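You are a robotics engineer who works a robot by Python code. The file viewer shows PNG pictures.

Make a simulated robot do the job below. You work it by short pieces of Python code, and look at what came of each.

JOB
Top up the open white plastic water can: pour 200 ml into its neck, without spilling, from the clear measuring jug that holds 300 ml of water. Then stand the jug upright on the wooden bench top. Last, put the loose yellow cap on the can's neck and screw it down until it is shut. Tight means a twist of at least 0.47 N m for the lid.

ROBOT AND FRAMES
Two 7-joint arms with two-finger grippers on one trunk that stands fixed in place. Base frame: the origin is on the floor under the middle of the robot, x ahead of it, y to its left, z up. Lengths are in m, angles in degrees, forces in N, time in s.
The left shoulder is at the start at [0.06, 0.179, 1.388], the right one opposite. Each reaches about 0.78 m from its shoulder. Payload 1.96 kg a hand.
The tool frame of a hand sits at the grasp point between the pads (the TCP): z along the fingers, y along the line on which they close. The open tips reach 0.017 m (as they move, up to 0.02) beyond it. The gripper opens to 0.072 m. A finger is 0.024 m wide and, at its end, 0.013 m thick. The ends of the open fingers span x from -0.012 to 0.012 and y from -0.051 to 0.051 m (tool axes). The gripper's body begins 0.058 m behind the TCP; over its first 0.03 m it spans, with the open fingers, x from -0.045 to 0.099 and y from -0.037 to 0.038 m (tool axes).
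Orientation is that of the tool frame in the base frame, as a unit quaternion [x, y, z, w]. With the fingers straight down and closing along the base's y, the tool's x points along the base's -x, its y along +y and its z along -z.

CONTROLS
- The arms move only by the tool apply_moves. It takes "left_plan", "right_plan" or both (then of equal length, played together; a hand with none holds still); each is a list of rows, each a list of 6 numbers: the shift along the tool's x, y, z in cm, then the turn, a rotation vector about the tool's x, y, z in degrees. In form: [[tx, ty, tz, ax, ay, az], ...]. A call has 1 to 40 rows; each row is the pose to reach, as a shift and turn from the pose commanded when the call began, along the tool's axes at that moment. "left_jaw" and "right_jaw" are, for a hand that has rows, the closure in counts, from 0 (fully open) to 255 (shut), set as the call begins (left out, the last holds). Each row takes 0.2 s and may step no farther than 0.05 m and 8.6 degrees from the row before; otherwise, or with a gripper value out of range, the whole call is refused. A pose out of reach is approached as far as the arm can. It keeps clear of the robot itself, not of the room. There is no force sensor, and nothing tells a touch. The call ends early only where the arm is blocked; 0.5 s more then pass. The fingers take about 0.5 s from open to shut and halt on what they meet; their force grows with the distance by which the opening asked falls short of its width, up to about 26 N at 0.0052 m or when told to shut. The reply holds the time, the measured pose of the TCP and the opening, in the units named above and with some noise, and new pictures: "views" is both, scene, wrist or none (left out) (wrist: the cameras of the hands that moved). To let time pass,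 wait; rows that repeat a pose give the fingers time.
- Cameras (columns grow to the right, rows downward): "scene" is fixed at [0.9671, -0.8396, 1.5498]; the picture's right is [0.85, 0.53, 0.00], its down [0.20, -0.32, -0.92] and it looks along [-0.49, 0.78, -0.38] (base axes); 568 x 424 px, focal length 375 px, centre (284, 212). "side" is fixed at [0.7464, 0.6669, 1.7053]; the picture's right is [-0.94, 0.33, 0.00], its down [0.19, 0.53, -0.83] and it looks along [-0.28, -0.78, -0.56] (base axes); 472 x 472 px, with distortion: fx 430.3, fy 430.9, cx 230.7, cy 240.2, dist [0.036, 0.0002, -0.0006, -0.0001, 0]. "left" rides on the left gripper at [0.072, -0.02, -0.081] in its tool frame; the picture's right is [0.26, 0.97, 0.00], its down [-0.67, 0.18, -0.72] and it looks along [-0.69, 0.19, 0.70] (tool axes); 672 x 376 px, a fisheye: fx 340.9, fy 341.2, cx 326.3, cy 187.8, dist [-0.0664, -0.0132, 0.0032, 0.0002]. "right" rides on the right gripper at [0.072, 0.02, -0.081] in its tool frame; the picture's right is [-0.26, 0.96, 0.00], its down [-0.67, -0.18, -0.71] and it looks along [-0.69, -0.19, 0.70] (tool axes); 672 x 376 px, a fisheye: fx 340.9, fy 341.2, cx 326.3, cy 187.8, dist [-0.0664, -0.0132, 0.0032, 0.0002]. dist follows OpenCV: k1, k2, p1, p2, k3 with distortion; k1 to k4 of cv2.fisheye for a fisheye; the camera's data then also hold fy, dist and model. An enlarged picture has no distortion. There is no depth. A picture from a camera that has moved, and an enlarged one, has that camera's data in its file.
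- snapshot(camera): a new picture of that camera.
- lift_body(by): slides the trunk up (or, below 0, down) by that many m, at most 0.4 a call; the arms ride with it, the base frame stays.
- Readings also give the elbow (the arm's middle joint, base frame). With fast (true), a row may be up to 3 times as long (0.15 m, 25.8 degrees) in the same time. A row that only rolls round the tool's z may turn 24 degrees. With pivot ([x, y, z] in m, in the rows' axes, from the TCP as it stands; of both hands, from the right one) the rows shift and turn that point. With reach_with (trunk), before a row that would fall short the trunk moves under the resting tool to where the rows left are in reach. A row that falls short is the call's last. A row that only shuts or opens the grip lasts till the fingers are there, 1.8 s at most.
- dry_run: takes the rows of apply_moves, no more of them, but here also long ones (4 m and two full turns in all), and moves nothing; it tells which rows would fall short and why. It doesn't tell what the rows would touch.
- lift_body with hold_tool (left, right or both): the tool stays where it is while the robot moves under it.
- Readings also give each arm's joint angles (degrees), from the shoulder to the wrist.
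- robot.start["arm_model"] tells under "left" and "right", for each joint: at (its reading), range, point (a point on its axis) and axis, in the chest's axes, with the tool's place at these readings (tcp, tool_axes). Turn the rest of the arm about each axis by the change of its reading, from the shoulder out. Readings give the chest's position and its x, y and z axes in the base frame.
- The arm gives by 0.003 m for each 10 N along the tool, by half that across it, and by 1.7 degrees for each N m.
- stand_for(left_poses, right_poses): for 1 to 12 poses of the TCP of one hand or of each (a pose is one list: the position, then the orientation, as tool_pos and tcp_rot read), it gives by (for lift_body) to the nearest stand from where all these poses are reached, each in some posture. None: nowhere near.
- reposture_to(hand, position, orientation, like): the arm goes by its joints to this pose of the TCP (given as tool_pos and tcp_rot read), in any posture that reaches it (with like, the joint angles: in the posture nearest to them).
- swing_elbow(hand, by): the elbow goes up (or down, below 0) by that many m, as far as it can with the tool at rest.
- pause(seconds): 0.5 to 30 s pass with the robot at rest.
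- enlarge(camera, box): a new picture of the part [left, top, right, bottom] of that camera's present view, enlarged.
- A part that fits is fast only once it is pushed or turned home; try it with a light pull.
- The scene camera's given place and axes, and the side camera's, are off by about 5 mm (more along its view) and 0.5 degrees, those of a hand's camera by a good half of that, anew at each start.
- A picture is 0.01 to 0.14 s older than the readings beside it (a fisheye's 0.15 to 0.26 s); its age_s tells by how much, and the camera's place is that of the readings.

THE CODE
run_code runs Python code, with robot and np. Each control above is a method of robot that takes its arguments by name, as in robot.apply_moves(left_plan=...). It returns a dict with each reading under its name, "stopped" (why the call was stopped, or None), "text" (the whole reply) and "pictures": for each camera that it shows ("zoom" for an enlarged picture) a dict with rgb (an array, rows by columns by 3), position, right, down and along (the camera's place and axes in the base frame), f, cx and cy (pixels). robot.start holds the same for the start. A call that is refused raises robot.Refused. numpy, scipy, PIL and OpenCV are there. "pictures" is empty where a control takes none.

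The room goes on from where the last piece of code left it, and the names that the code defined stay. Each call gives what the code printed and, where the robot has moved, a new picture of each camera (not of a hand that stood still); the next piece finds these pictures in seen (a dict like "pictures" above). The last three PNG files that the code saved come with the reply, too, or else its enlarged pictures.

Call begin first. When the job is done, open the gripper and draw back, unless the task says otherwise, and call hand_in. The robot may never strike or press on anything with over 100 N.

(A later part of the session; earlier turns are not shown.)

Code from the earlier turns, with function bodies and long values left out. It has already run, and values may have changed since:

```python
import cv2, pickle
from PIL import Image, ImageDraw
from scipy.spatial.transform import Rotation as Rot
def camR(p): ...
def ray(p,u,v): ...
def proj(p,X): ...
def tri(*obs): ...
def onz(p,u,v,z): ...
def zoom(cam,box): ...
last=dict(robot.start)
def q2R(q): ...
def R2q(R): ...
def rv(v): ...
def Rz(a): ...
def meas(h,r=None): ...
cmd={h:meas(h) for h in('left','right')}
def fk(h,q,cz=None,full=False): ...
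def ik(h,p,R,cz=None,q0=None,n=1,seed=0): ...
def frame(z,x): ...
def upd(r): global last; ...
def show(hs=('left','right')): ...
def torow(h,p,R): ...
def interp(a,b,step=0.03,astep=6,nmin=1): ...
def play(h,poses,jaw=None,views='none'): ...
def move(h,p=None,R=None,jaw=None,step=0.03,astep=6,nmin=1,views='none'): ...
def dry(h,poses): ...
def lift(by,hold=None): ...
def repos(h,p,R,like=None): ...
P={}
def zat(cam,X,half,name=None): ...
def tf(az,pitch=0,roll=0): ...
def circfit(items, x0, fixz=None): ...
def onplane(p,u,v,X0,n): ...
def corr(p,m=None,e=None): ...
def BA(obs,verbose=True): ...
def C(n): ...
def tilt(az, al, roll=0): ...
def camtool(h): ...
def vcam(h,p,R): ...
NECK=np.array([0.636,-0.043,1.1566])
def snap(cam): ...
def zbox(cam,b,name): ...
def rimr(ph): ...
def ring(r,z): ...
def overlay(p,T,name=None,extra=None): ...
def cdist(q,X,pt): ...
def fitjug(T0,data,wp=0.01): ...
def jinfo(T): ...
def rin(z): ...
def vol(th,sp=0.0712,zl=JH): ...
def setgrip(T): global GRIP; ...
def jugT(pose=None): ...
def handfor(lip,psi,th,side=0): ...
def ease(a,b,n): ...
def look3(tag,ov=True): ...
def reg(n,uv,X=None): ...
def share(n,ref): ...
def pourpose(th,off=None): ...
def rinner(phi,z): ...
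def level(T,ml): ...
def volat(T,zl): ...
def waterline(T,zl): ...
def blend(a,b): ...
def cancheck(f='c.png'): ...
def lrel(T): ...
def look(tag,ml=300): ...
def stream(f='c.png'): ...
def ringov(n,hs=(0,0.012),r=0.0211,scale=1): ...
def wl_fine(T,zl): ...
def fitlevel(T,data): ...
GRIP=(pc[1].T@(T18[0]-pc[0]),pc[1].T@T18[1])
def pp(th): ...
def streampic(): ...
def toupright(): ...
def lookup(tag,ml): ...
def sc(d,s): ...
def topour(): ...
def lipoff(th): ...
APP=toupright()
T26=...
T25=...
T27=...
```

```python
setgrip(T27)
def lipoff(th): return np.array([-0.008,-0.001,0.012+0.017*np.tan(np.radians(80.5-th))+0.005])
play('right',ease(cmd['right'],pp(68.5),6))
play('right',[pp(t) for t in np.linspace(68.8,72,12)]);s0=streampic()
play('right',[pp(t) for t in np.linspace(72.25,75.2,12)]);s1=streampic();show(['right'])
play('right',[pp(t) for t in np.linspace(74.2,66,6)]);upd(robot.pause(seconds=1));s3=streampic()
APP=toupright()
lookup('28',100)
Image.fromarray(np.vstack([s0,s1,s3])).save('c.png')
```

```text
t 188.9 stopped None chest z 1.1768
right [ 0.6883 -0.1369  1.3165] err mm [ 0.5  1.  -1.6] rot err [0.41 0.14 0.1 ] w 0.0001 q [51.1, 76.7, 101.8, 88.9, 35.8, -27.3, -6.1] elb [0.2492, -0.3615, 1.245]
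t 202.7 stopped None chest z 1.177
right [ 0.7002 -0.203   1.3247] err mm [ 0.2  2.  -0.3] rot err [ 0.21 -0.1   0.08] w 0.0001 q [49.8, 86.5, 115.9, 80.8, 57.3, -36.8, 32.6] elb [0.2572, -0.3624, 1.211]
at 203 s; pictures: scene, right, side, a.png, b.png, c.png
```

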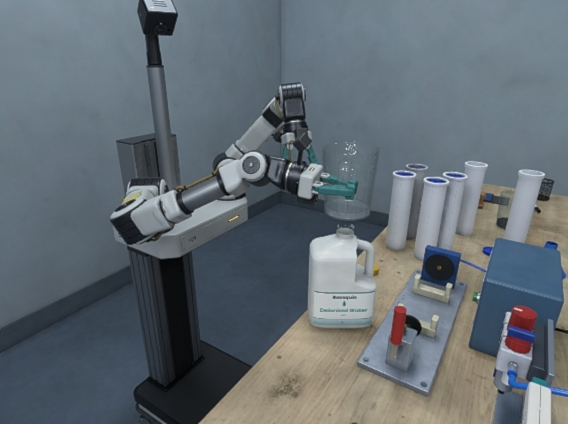

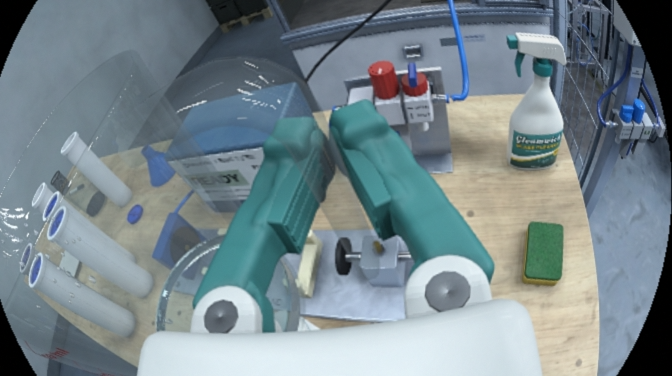

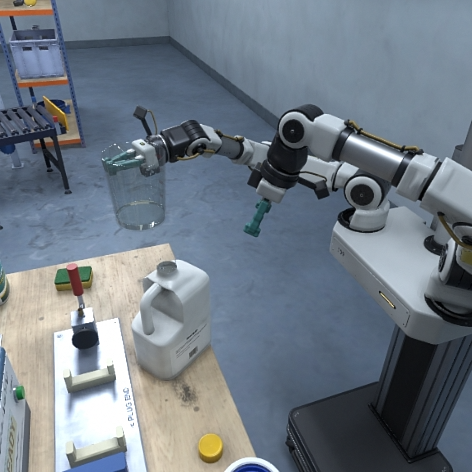

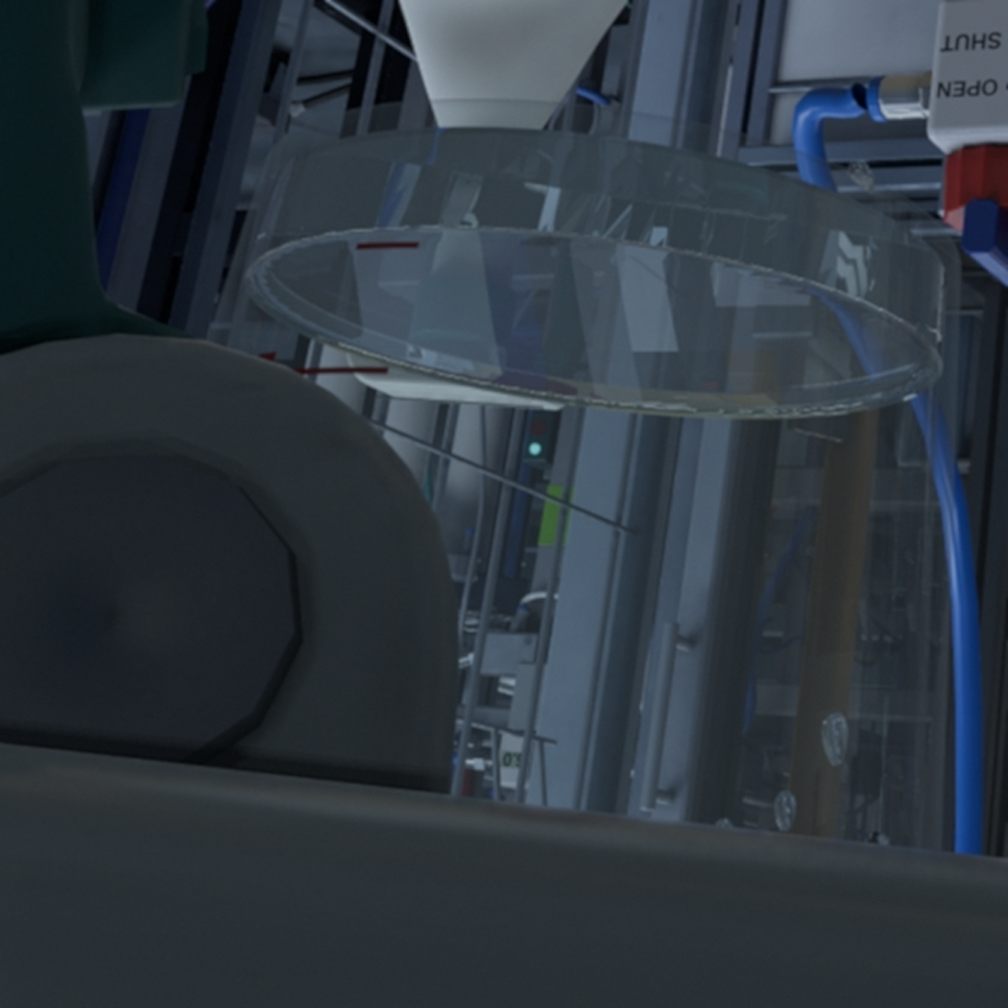

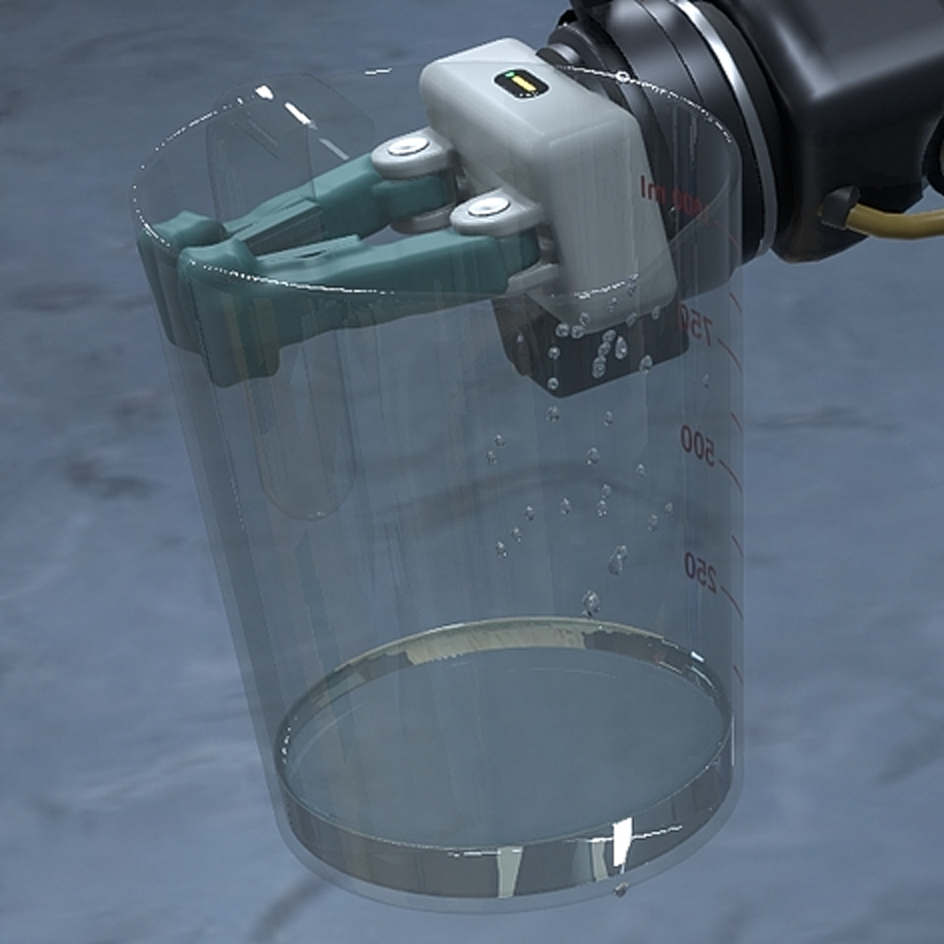

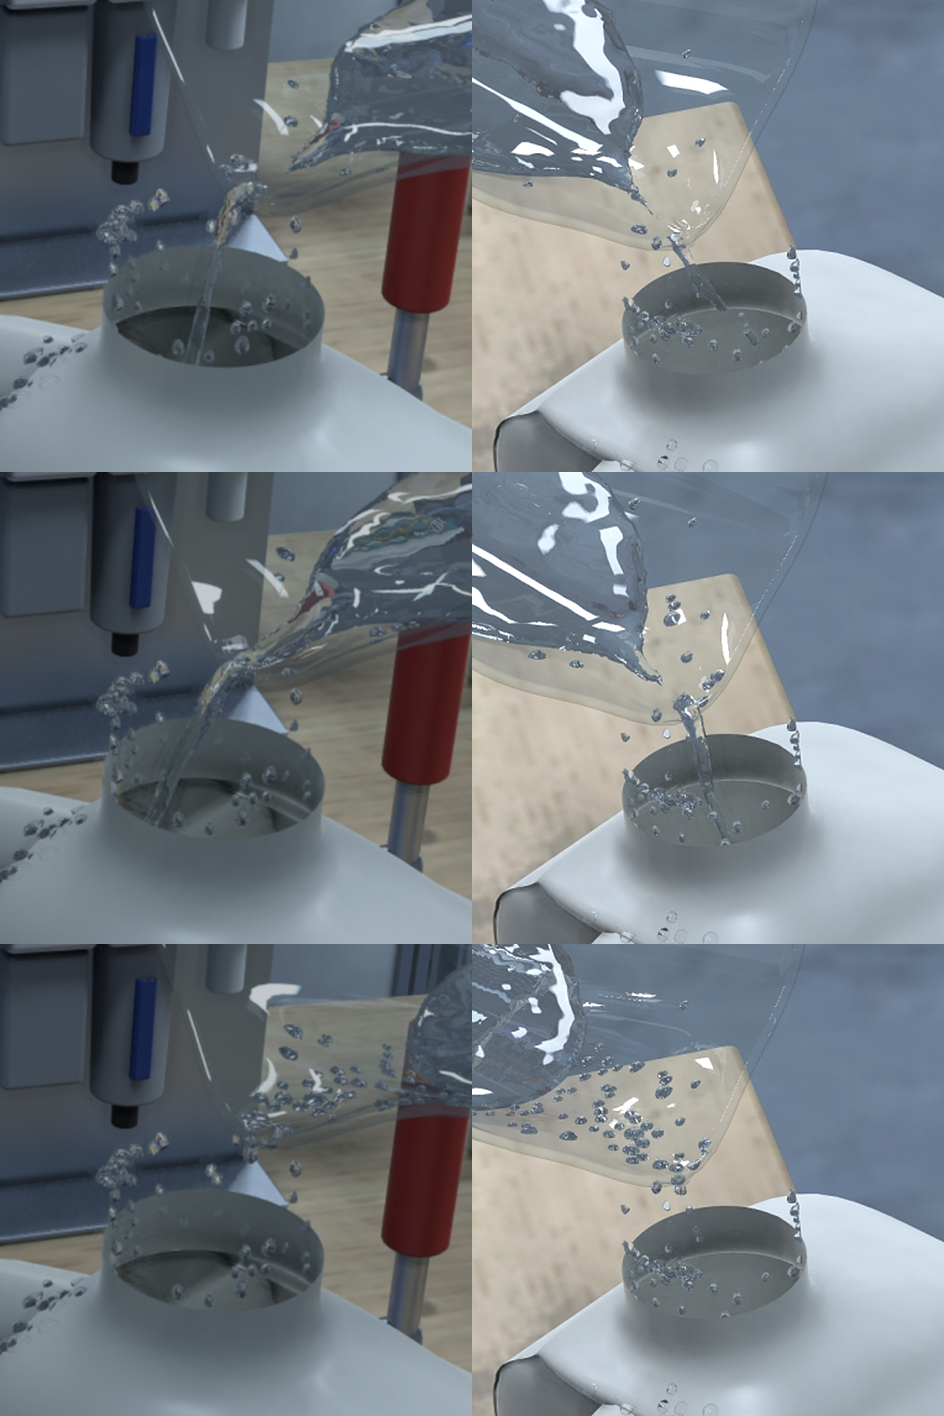

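```python
T28=fitjug(jugT(),{'L28':sc(dict(m125a=(417,244),m125b=(357,246),m250a=(386,370)),1.5),
 'D28':sc(dict(m750b=(717,339),m500b=(719,461),m250b=(721,586),rim=[(132,195),(195,120),(378,71),(600,72),(738,165),(330,289),(600,292)]),2)})
jinfo(T28)
for d in ({'L28':sc(dict(wall=[(385,228),(560,234),(800,280),(600,403),(780,415)]),1.5)},{'D28':sc(dict(wall=[(530,617),(490,848),(360,655),(650,812),(340,825),(660,636)]),2)}):
    zl=fitlevel(T28,d)
setgrip(T28)
def handat(o,psi,th=0):
    RJ=Rz(psi)@rv([0,th,0]);R=RJ@GRIP[1].T;return np.array(o)-R@GRIP[0],R
w1=handat([0.635,-0.30,1.22],106);w2=handat([0.620,-0.330,0.925],107)
print(w1[0],w2[0],w2[1]);print(dry('right',[w1,w2]))
play('right',ease(cmd['right'],w1,14));play('right',ease(cmd['right'],w2,22));show(['right'])
Tc=jugT()
zat('scene',Tc[0]+[0,-0.01,0.07],70,'S29');zat('side',Tc[0]+[0,0,0.09],45,'D29');zat('left',Tc[0]+[0,0,0.04],45,'L29')
overlay('S29',Tc,'a.png');overlay('D29',Tc,'b.png');overlay('L29',Tc,'c.png');
```

```text
res mm [-0.1  0.1  0.5 -0.5 -0.3  0.4 -0.  -0.2 -0.1 -0.1  0.   0.2 -0.4 -0.3
  0.5 -0.1 -0.4 -0.   0.1]
origin [ 0.6661 -0.114   1.2393] tilt 1.02 tilt az -162.8 side roll -1.02 y az -252.4 lip [ 0.6417 -0.0455  1.3832]
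res px [-0.3 -0.1 -0.6  0.8 -1.9] vol 99.461 head over lip mm -128.0335197474387
res px [-1.5 -1.5 -1.8 -3.5 -0.4 -1.7] vol 97.411 head over lip mm -128.28400512050388
[ 0.6679 -0.3915  1.3056] [ 0.6545 -0.4209  1.0106] [[ 0.1368  0.2045  0.9693]
 [-0.0377 -0.9767  0.2114]
 [ 0.9899 -0.0655 -0.1258]]
every row is in reach
t 210.8 stopped None chest z 1.1776
right [ 0.6542 -0.42    1.009 ] err mm [-0.3  0.9 -1.6] rot err [0.16 0.21 0.06] w 0.0001 q [68.4, 129.8, 119.1, 70.5, 101.3, -28.9, -54.5] elb [0.1704, -0.3692, 1.0198]
at 211 s; pictures: scene, right, side, a.png, b.png, c.png
```

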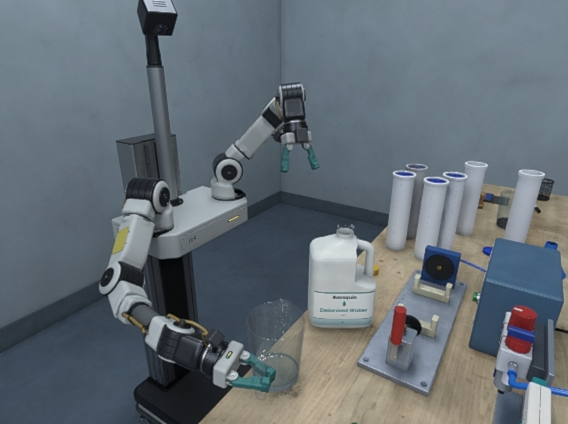

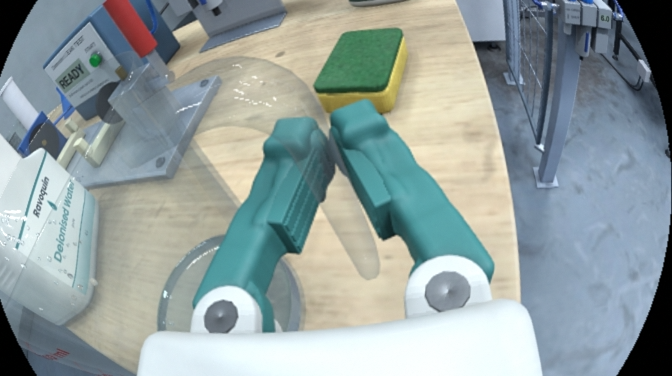

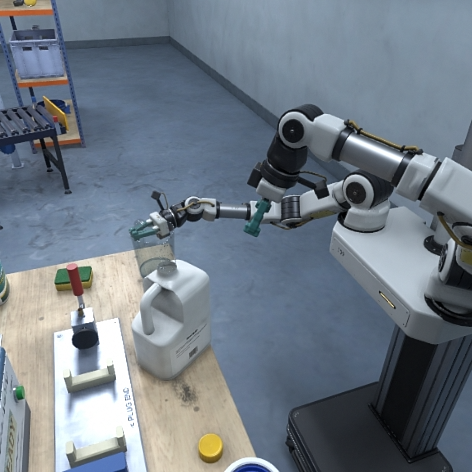

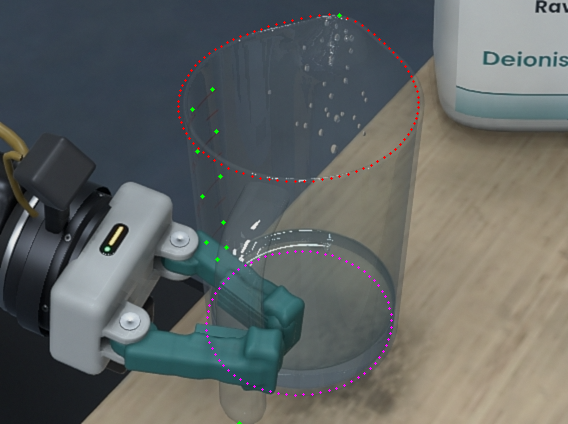

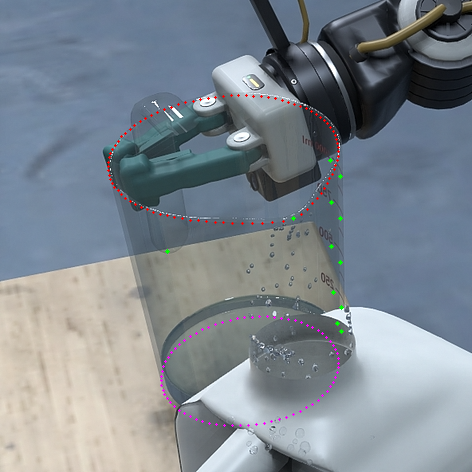

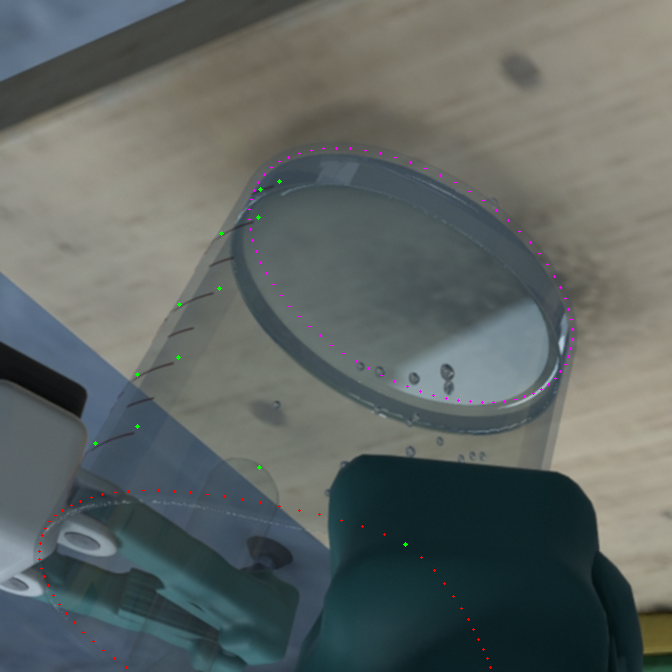

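```python
w3=handat([0.620,-0.330,0.9025],107)
play('right',ease(cmd['right'],w3,14));show(['right'])
move('right',jaw=205,nmin=4);move('right',jaw=150,nmin=4);show(['right'])
z=zat('scene',[0.62,-0.34,0.97],70,'S30');overlay('S30',jugT(),'a.png')
z=zoom('right',[130,0,420,290]);Image.fromarray(z['rgb']).save('b.png')
```

```text
t 213.9 stopped None chest z 1.1776
right [ 0.6538 -0.4208  0.9896] err mm [-0.7  0.1  1.5] rot err [0.17 0.13 0.05] w 0.0001 q [67.1, 132.1, 120.8, 67.9, 103.8, -29.3, -60.3] elb [0.1687, -0.3612, 1.0112]
t 216.7 stopped None chest z 1.1776
right [ 0.6536 -0.4204  0.9892] err mm [-0.9  0.5  1.1] rot err [-0.16  0.1  -0.09] w 0.0299 q [67.0, 132.2, 120.9, 67.9, 103.8, -29.3, -60.9] elb [0.1685, -0.3619, 1.0083]
at 217 s; pictures: scene, right, side, a.png, b.png
```

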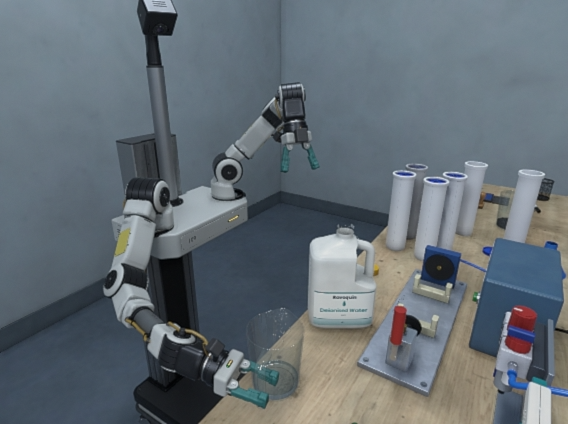

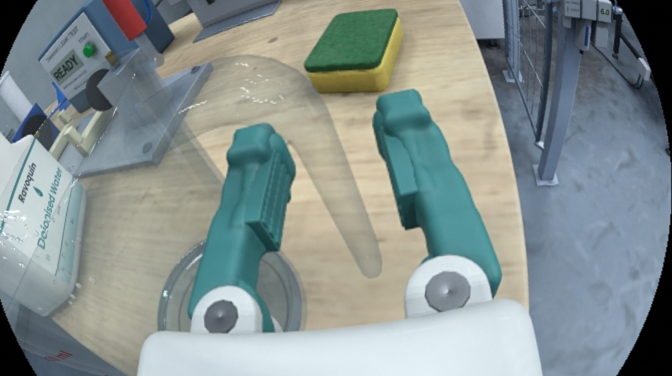

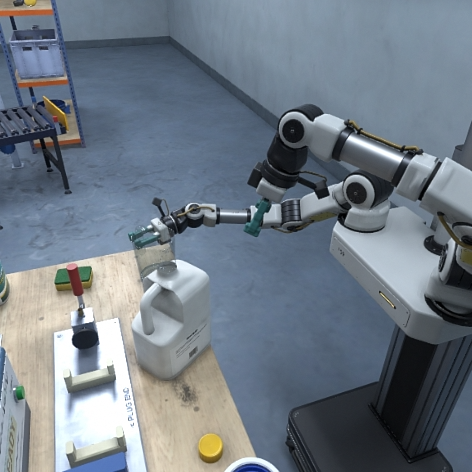

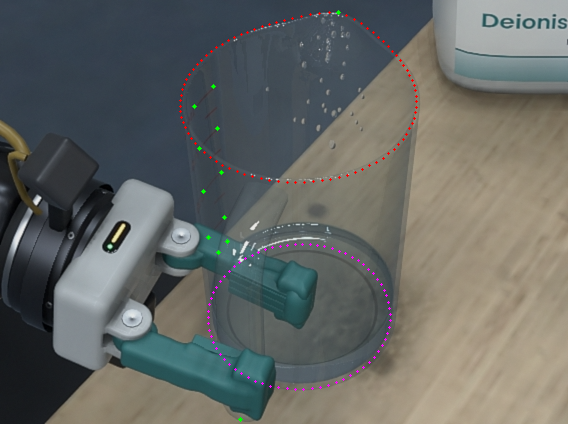

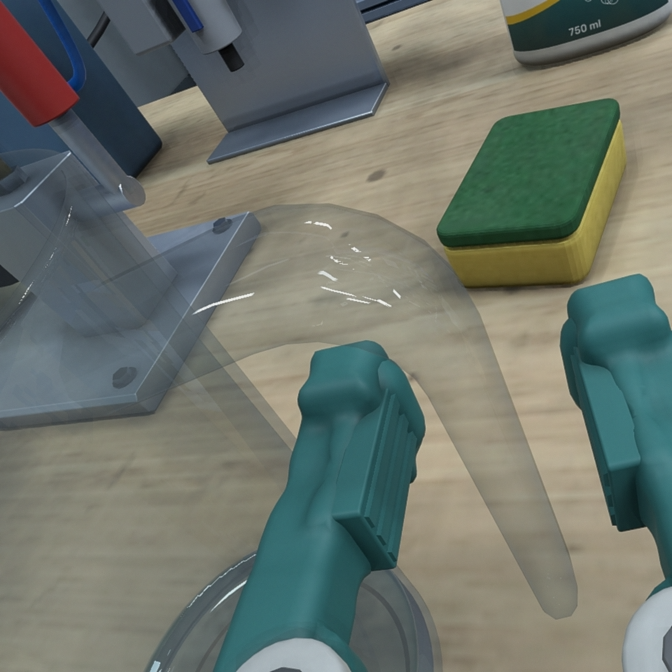

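```python
p,R=cmd['right'];zh=R[:,2].copy();zh[2]=0;zh/=np.linalg.norm(zh)
move('right',p-0.05*zh,step=0.008)
move('right',p-0.15*zh+[0,0,0.01],step=0.025)
move('right',[0.47,-0.40,0.965],tf(12,15),jaw=0,step=0.025);upd(robot.pause(seconds=1));show(['right'])
zat('right',[0.60,-0.33,0.925],75,'R31');Image.fromarray(cv2.resize(np.ascontiguousarray(P['R31']['rgb']),None,fx=1.5,fy=1.5,interpolation=cv2.INTER_CUBIC)).save('a.png')
```

```text
t 223.4 stopped None chest z 1.1765
right [ 0.483  -0.4168  0.9796] err mm [ 13.  -16.8  14.6] rot err [-0.33  8.6   0.47] w 0.0719 q [118.1, 133.6, 78.9, 100.4, 152.0, -26.1, -103.9] elb [-0.0, -0.3634, 0.9888]
at 223 s; pictures: scene, right, side, a.png
```

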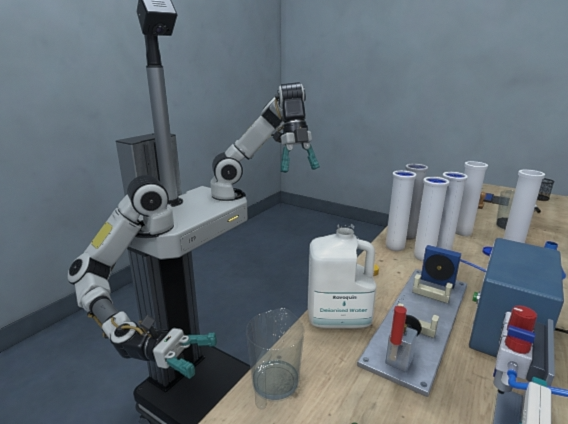

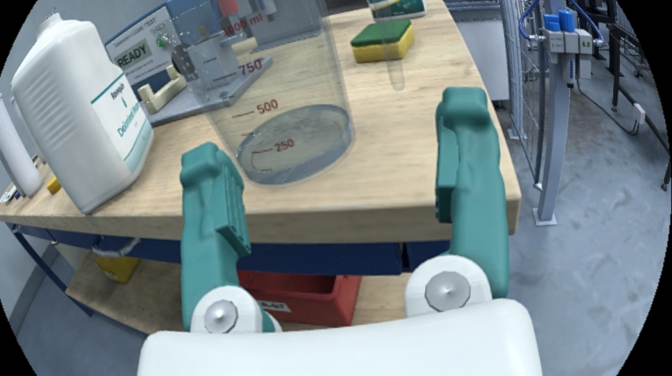

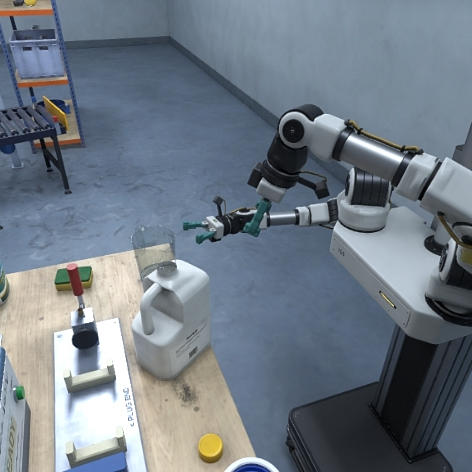

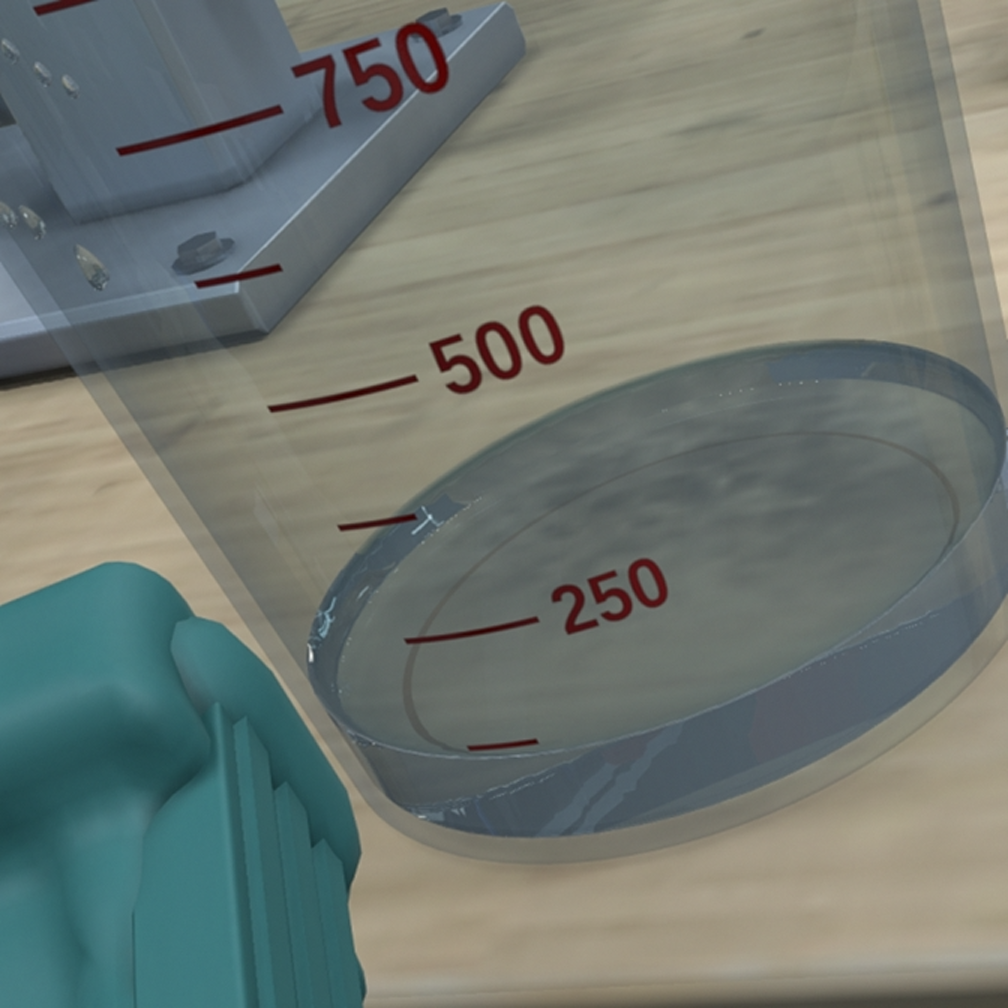

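```python
def resync(h,n=3):
    ps=[];Rs=[]
    for i in range(n):
        upd(robot.pause(seconds=0.5));p,R=meas(h);ps.append(p);Rs.append(R)
    cmd[h]=(np.mean(ps,0),Rot.from_matrix(Rs).mean().as_matrix())
r=upd(robot.apply_moves(right_plan=[[0,0,0,0,0,0]]*2));print(r['text']);show()
resync('right');resync('left')
r=move('right',cmd['right'][0]+[-0.0,0,0.10],step=0.025);show(['right'])
move('left',[0.47,0.17,1.25],tilt(-5,8,180));show(['left'])
zat('left',[0.63,0.22,0.915],22,'L32cap');zat('left',[0.66,0.28,1.0],130,'L32')
zat('scene',[0.68,0.33,1.03],70,'S32')
```

```text
time_s: 223.9
left_tool_pos: [0.462, 0.0243, 1.2845]
left_tcp_rot: [0.306, 0.936, -0.053, 0.166]
left_width: 0.0721
left_joint angles: [47.4, 44.3, 105.3, 89.2, 130.7, -81.9, -163.2]
left_elbow: [0.2088, 0.2891, 1.3746]
right_tool_pos: [0.483, -0.4168, 0.9796]
right_tcp_rot: [0.663, 0.062, 0.741, -0.089]
right_width: 0.0719
right_joint angles: [118.1, 133.6, 78.9, 100.4, 152.0, -26.1, -103.9]
right_elbow: [-0.0, -0.3634, 0.9888]
right joints allow a turn about the tool's z of: [280.0, 0.0]
trunk travel left (down, up): [-0.723, 0.267]
chest position: [0.0016, -0.0009, 1.1765]
chest axes: [[1.0, 0.0, -0.0012], [0.0, 1.0, 0.0009], [0.0012, -0.0009, 1.0]]
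t 223.9 stopped None chest z 1.1765
left [0.462  0.0243 1.2845] err mm [-3.   4.3 -0.5] rot err [ 0.07 -0.14 -0.18] w 0.0721 q [47.4, 44.3, 105.3, 89.2, 130.7, -81.9, -163.2] elb [0.2088, 0.2891, 1.3746]
right [ 0.483  -0.4168  0.9796] err mm [ 13.  -16.8  14.6] rot err [-0.33  8.6   0.47] w 0.0719 q [118.1, 133.6, 78.9, 100.4, 152.0, -26.1, -103.9] elb [-0.0, -0.3634, 0.9888]
t 228.2 stopped None chest z 1.1768
right [ 0.483  -0.4195  1.0774] err mm [ 0.  -2.7 -2.3] rot err [-0.01  0.08  0.01] w 0.0719 q [116.2, 123.8, 86.9, 111.7, 139.6, -18.5, -78.3] elb [-0.007, -0.3949, 1.0267]
t 229.9 stopped None chest z 1.1772
left [0.4721 0.1679 1.2513] err mm [ 2.1 -2.1  1.3] rot err [-0.1   0.2   0.05] w 0.0721 q [61.9, 44.2, 99.3, 89.4, 132.3, -90.0, -150.9] elb [0.1763, 0.3234, 1.3736]
at 230 s; pictures: scene, right, left, side, 340_zoom.png, 342_zoom.png, 344_zoom.png
```

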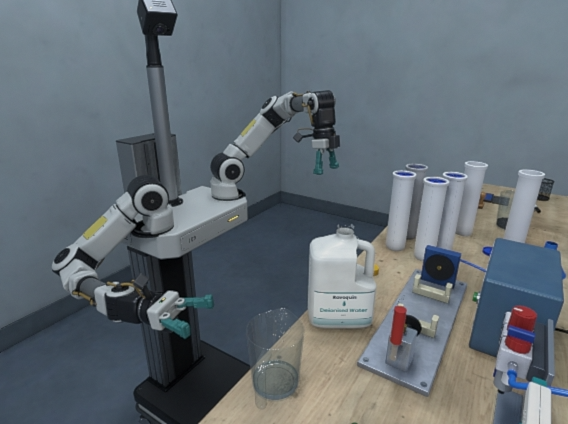

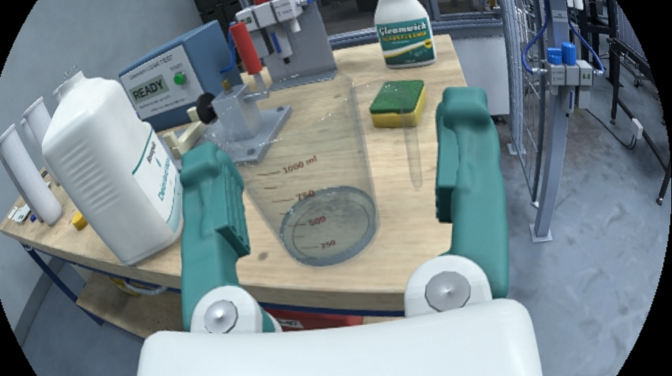

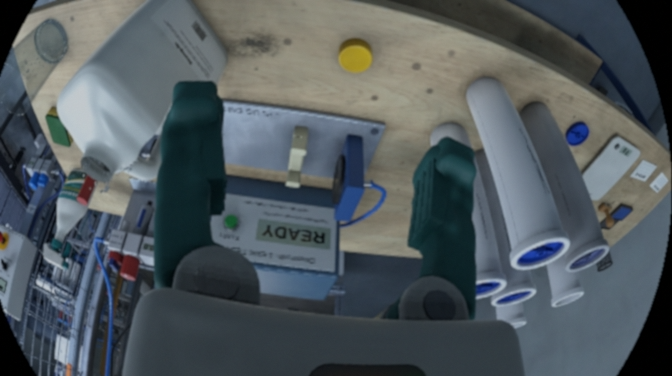

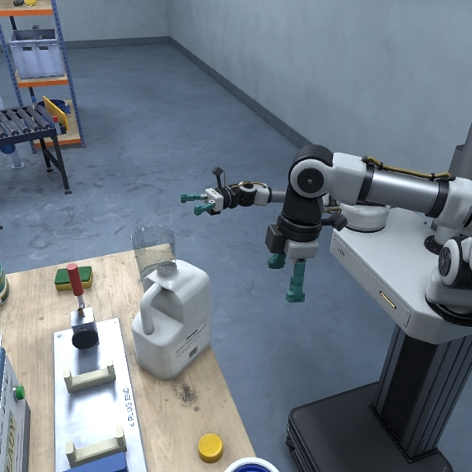

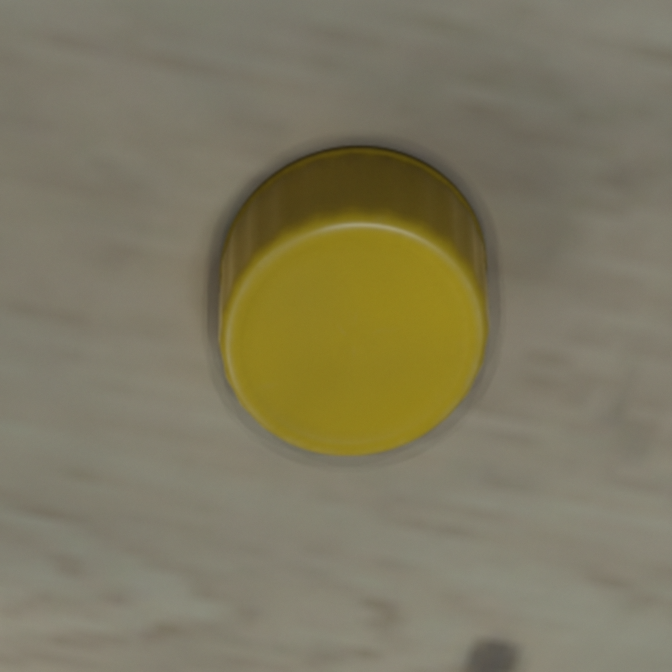

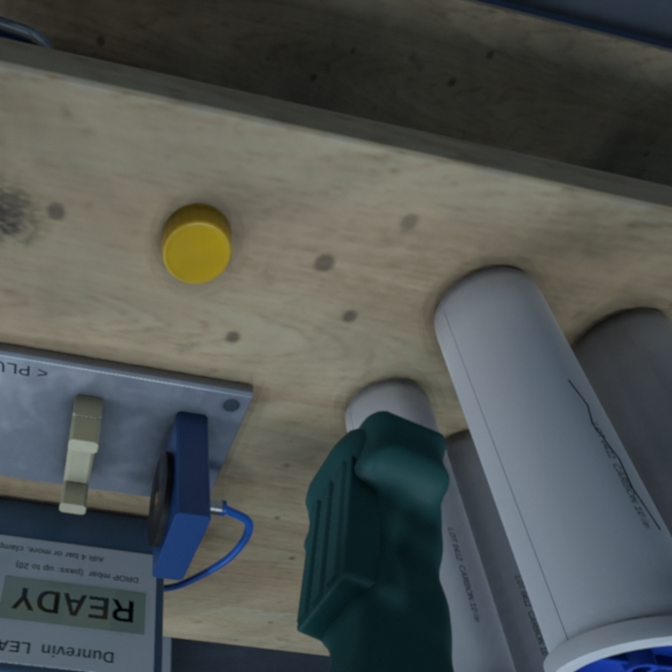

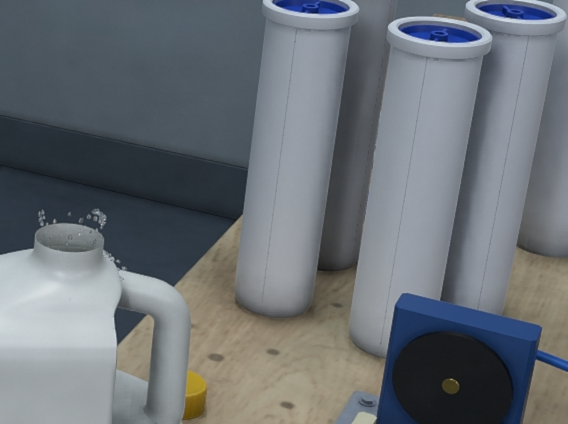

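```python
top=[(C('L32cap'),[(219,345),(352,455),(487,338),(260,422),(450,415)]),(C('L0cap'),[(257,362),(338,444),(420,360)]),(C('Dc'),[(191,265),(272,187),(355,260)])]
print(circfit(top,[0.63,0.22,0.023,0.923]))
bot=[(C('L32cap'),[(352,147),(260,183),(450,183)]),(C('L0cap'),[(340,250),(290,267),(392,270)]),(C('Dc'),[(272,386),(215,362),(335,358)])]
print(circfit(bot,[0.63,0.22,0.023,0.903]))
print(tri((C('L32cap'),352,338),(C('L0cap'),339,360),(C('Dc'),273,262)))
for q in [(435,315),(495,266),(345,415),(390,378)]:print('tube base',onz(C('L32'),*q,0.91))
for q in [(275,300),(393,340)]:print('tube',onz(C('S32'),*q,0.91))
print('tube top',tri((C('S32'),311,7),({**seen['left']},540,253)))
print('blue block',tri((C('S32'),403,295),(C('L32'),160,578)))
for h,sh in (('right',None),('left',None)):
    best=0
    for e in (2,10,20,30,40):
        q=list(last[h+'_joint angles']);q[3]=e;pts=fk(h,q,None,True)[2];print(h,e,round(np.linalg.norm(pts[5]-pts[1]),4),np.linalg.norm((NECK-pts[1])[:2]))
```

```text
(array([0.6295, 0.2226, 0.0234, 0.922 ]), array([ 2.9,  1.6, -2.6,  3.6, -1. , -2.4, -1.7,  2.3, -1.2, -2.5,  1.4]))
(array([0.6291, 0.2221, 0.0218, 0.8996]), array([-1.5,  0.3, -4.2,  1.9, -0.3,  1.8,  1.2, -0.9,  1.6]))
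(array([0.6292, 0.2219, 0.9236]), [0.0035, 0.0018, 0.0017])
tube base [0.6484 0.4111 0.91  ]
tube base [0.6038 0.4295 0.91  ]
tube base [0.7579 0.3905 0.91  ]
tube base [0.7113 0.4081 0.91  ]
tube [0.6413 0.4382 0.91  ]
tube [0.7509 0.4202 0.91  ]
tube top (array([0.6383, 0.4388, 1.1856]), [0.0019, 0.0019])
blue block (array([0.7924, 0.2307, 1.0595]), [0.0155, 0.0155])
right 2 0.5841 0.5931017377939419
right 10 0.5868 0.5931017377939419
right 20 0.5862 0.5931017377939419
right 30 0.5812 0.5931017377939419
right 40 0.5717 0.5931017377939419
left 2 0.5842 0.6182086880830928
left 10 0.5869 0.6182086880830928
left 20 0.5862 0.6182086880830928
left 30 0.5812 0.6182086880830928
left 40 0.5717 0.6182086880830928
at 230 s; pictures: none, as the robot has not moved
```

```python
q=np.array(last['left_joint angles']);R0=fk('left',q)[1];q2=q.copy();q2[6]+=10;print(np.degrees(Rot.from_matrix(R0.T@fk('left',q2)[1]).as_rotvec()))
sg=np.sign(Rot.from_matrix(R0.T@fk('left',q2)[1]).as_rotvec()[2])
p,R=cmd['left']
poses=[(p,R@Rz(sg*a)) for a in np.linspace(15,180,12)]
CAP=np.array([0.629,0.222,0.9245]);RC=tilt(0,20,0)
print(dry('left',poses+[(CAP+[-0.04,0,0.12],RC),(CAP,RC)]))
```

```text
[  0.  -0. -10.]
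left hand would fall short: row 13, 14 (row 13: joint 7 at its end (1 is at the shoulder); short by 0.099 m and 146.0 degrees; another posture of the arm reaches the last pose; with reach_with the robot looks for a place from which the rows are in reach)
at 230 s; pictures: scene, side
```

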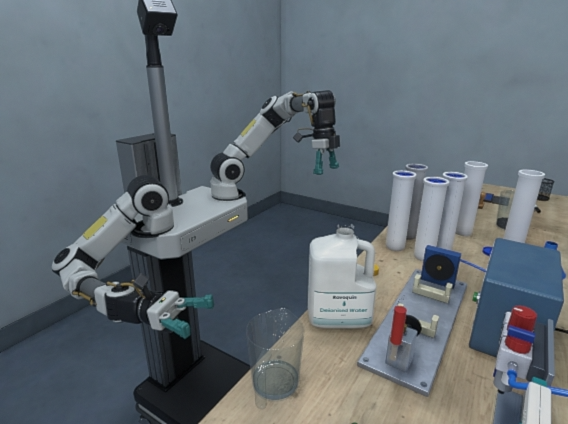

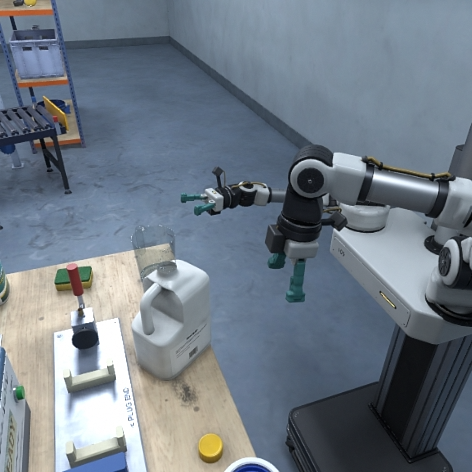

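```python
play('left',poses[:6]);play('left',poses[6:]);show(['left'])
t=dry('left',[(CAP+[-0.04,0,0.12],RC),(CAP,RC)]);print(t)
if 'every row' in t:
    move('left',CAP-0.10*RC[:,2],RC,step=0.03);show(['left'])
    zat('left',CAP,70,'L33')
```

```text
t 233.5 stopped None chest z 1.1765
left [0.4687 0.1671 1.2504] err mm [-1.3 -2.9  0.4] rot err [-0.13  0.09  0.28] w 0.0721 q [64.2, 31.2, 89.8, 89.8, 146.1, -82.5, 21.0] elb [0.1516, 0.2874, 1.4094]
every row is in reach
t 235.9 stopped None chest z 1.1766
left [0.5906 0.2191 1.0189] err mm [-4.2 -2.9  0.4] rot err [-0.04  0.19  0.23] w 0.0721 q [43.7, 56.5, 57.7, 87.8, 117.7, -47.4, 31.8] elb [0.2489, 0.3199, 1.3122]
at 236 s; pictures: scene, left, side, 353_zoom.png
```

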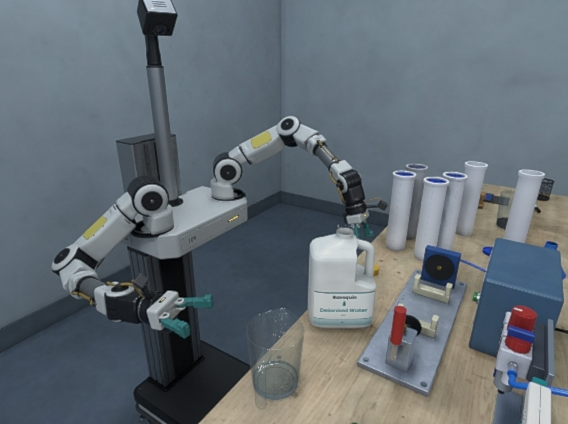

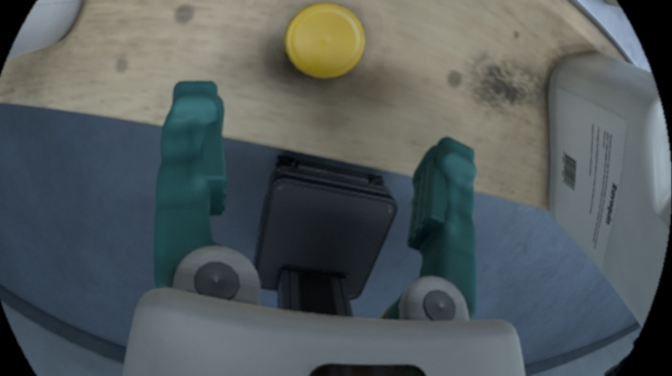

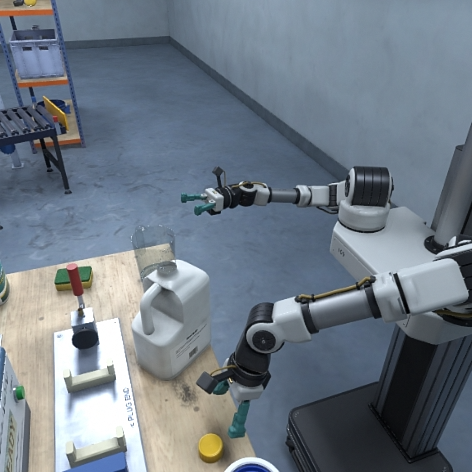

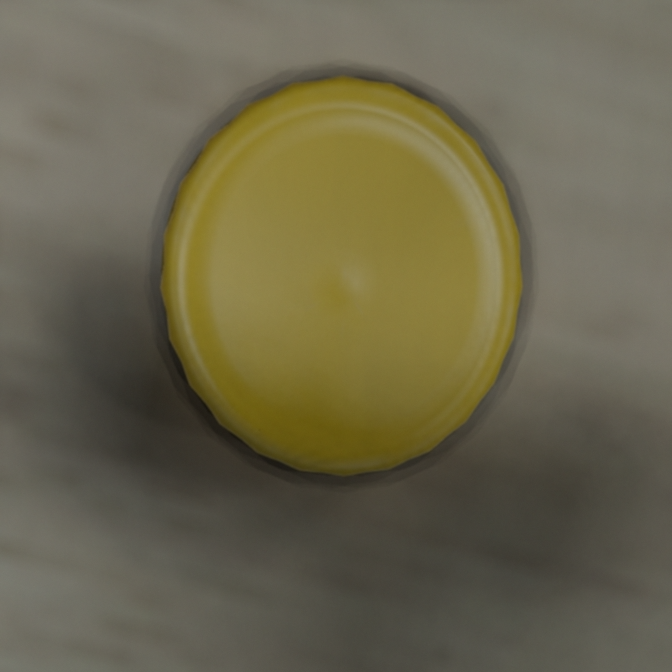

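```python
q=C('L33');X=onz(q,342,285,0.9245);print(X,q['position'],meas('left')[0])
print('dia',np.linalg.norm(onz(q,162,283,0.921)-onz(q,523,283,0.921)))
print(tri((C('L32cap'),352,338),(C('L33'),342,285),(C('Dc'),273,262)))
z=zat('side',CAP,30,'D33');
move('left',CAP-0.045*RC[:,2]+[0.003,0.002,0],RC,step=0.015);show(['left'])
zat('left',CAP,110,'L34');zat('side',CAP+[0,0,0.02],40,'D34')
```

```text
[0.6296 0.2201 0.9245] [0.6309 0.238  1.1198] [0.5906 0.2191 1.0189]
dia 0.046863119176890275
(array([0.6288, 0.2216, 0.9234]), [0.0035, 0.0018, 0.0018])
t 237.8 stopped None chest z 1.1764
left [0.6168 0.2217 0.9682] err mm [ 0.2 -2.3  1.4] rot err [-0.02  0.19  0.11] w 0.0721 q [37.9, 65.2, 53.0, 79.1, 114.1, -45.0, 30.9] elb [0.2784, 0.3128, 1.2727]
at 238 s; pictures: scene, left, side, 356_zoom.png, 359_zoom.png, 361_zoom.png
```

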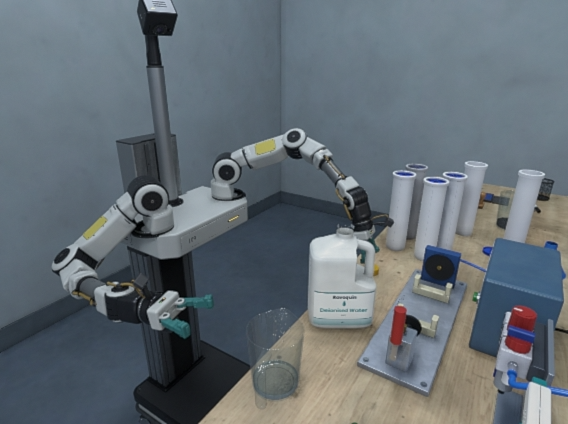

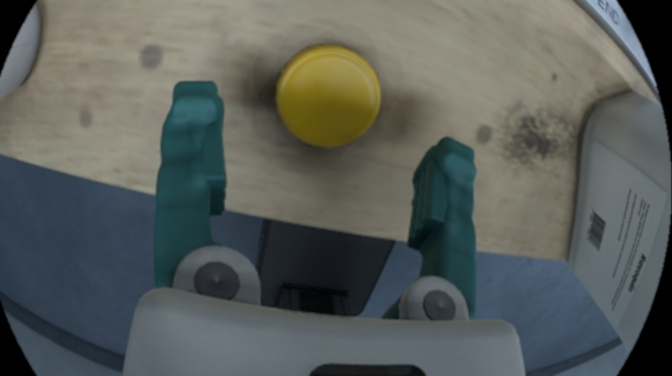

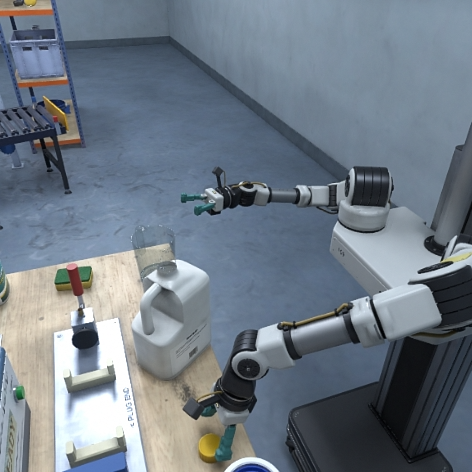

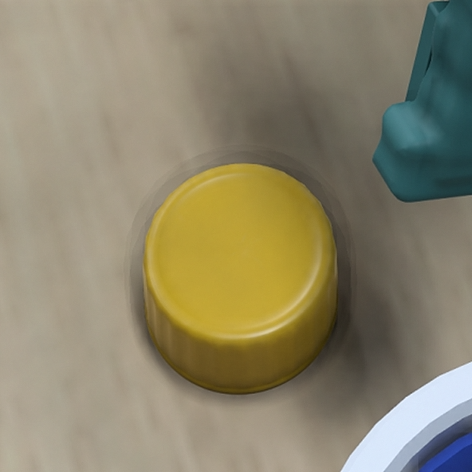

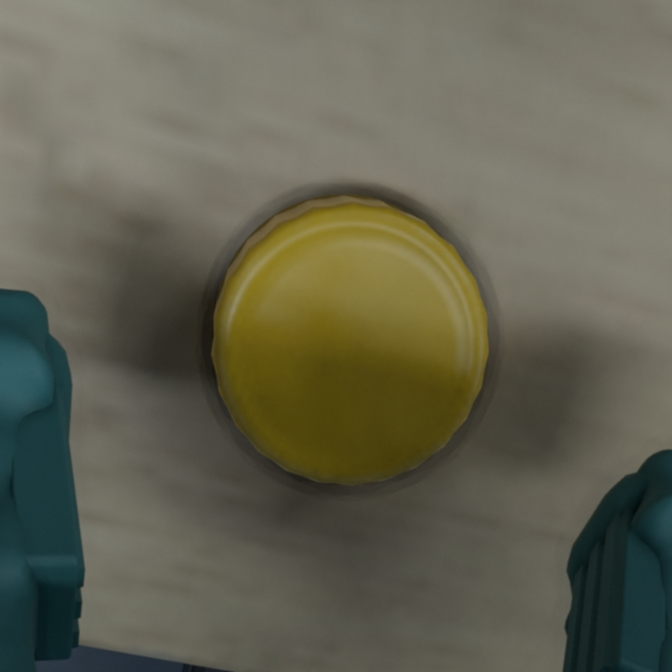

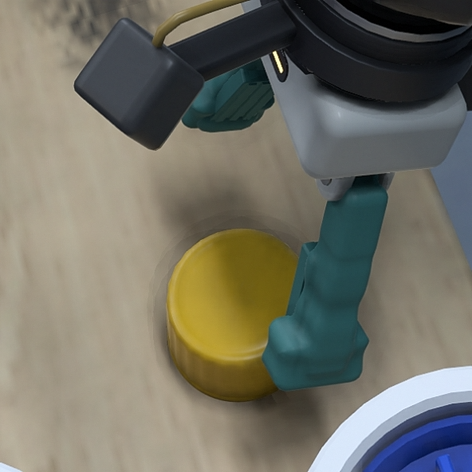

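```python
def tcam(n,h):
    # picture with the camera posed in the tool frame (no reading noise)
    pos,Rc=camtool(h);q=dict(P[n]);q['position']=pos;q['right'],q['down'],q['along']=Rc.T;q.pop('e',None);return corr(q)
q=C('L34');X=onz(q,351,343,0.9235);print(X,np.linalg.norm(onz(q,213,345,0.921)-onz(q,489,342,0.921)))
print(tri((C('L34'),351,343),(C('L33'),342,285),(C('D33'),240,250)))
pm,Rm=meas('left');off=cmd['left'][0]-pm;print(off)
CAP=np.array([0.6292,0.2208,0.9245])
tg=np.array([CAP[0],CAP[1],0.918])-0.011*RC[:,2]+[0.0005,0.002,-0.0005]
move('left',tg,RC,step=0.008);show(['left']);print('want',tg-[0.0005,0.002,-0.0005])
zat('left',CAP,130,'L35');zat('side',CAP+[0,0,0.01],30,'D35')
```

```text
[0.633  0.2192 0.9235] 0.04689800793748324
(array([0.6306, 0.2192, 0.9211]), [0.0021, 0.0012, 0.0011])
[-0.0002  0.0023 -0.0014]
t 239.3 stopped None chest z 1.1764
left [0.6256 0.2191 0.9292] err mm [-0.3 -3.7  1.4] rot err [0.05 0.08 0.36] w 0.0721 q [34.7, 70.8, 50.2, 74.4, 111.8, -42.6, 31.2] elb [0.2936, 0.3047, 1.2449]
want [0.6254 0.2208 0.9283]
at 239 s; pictures: scene, left, side, 365_zoom.png, 367_zoom.png
```

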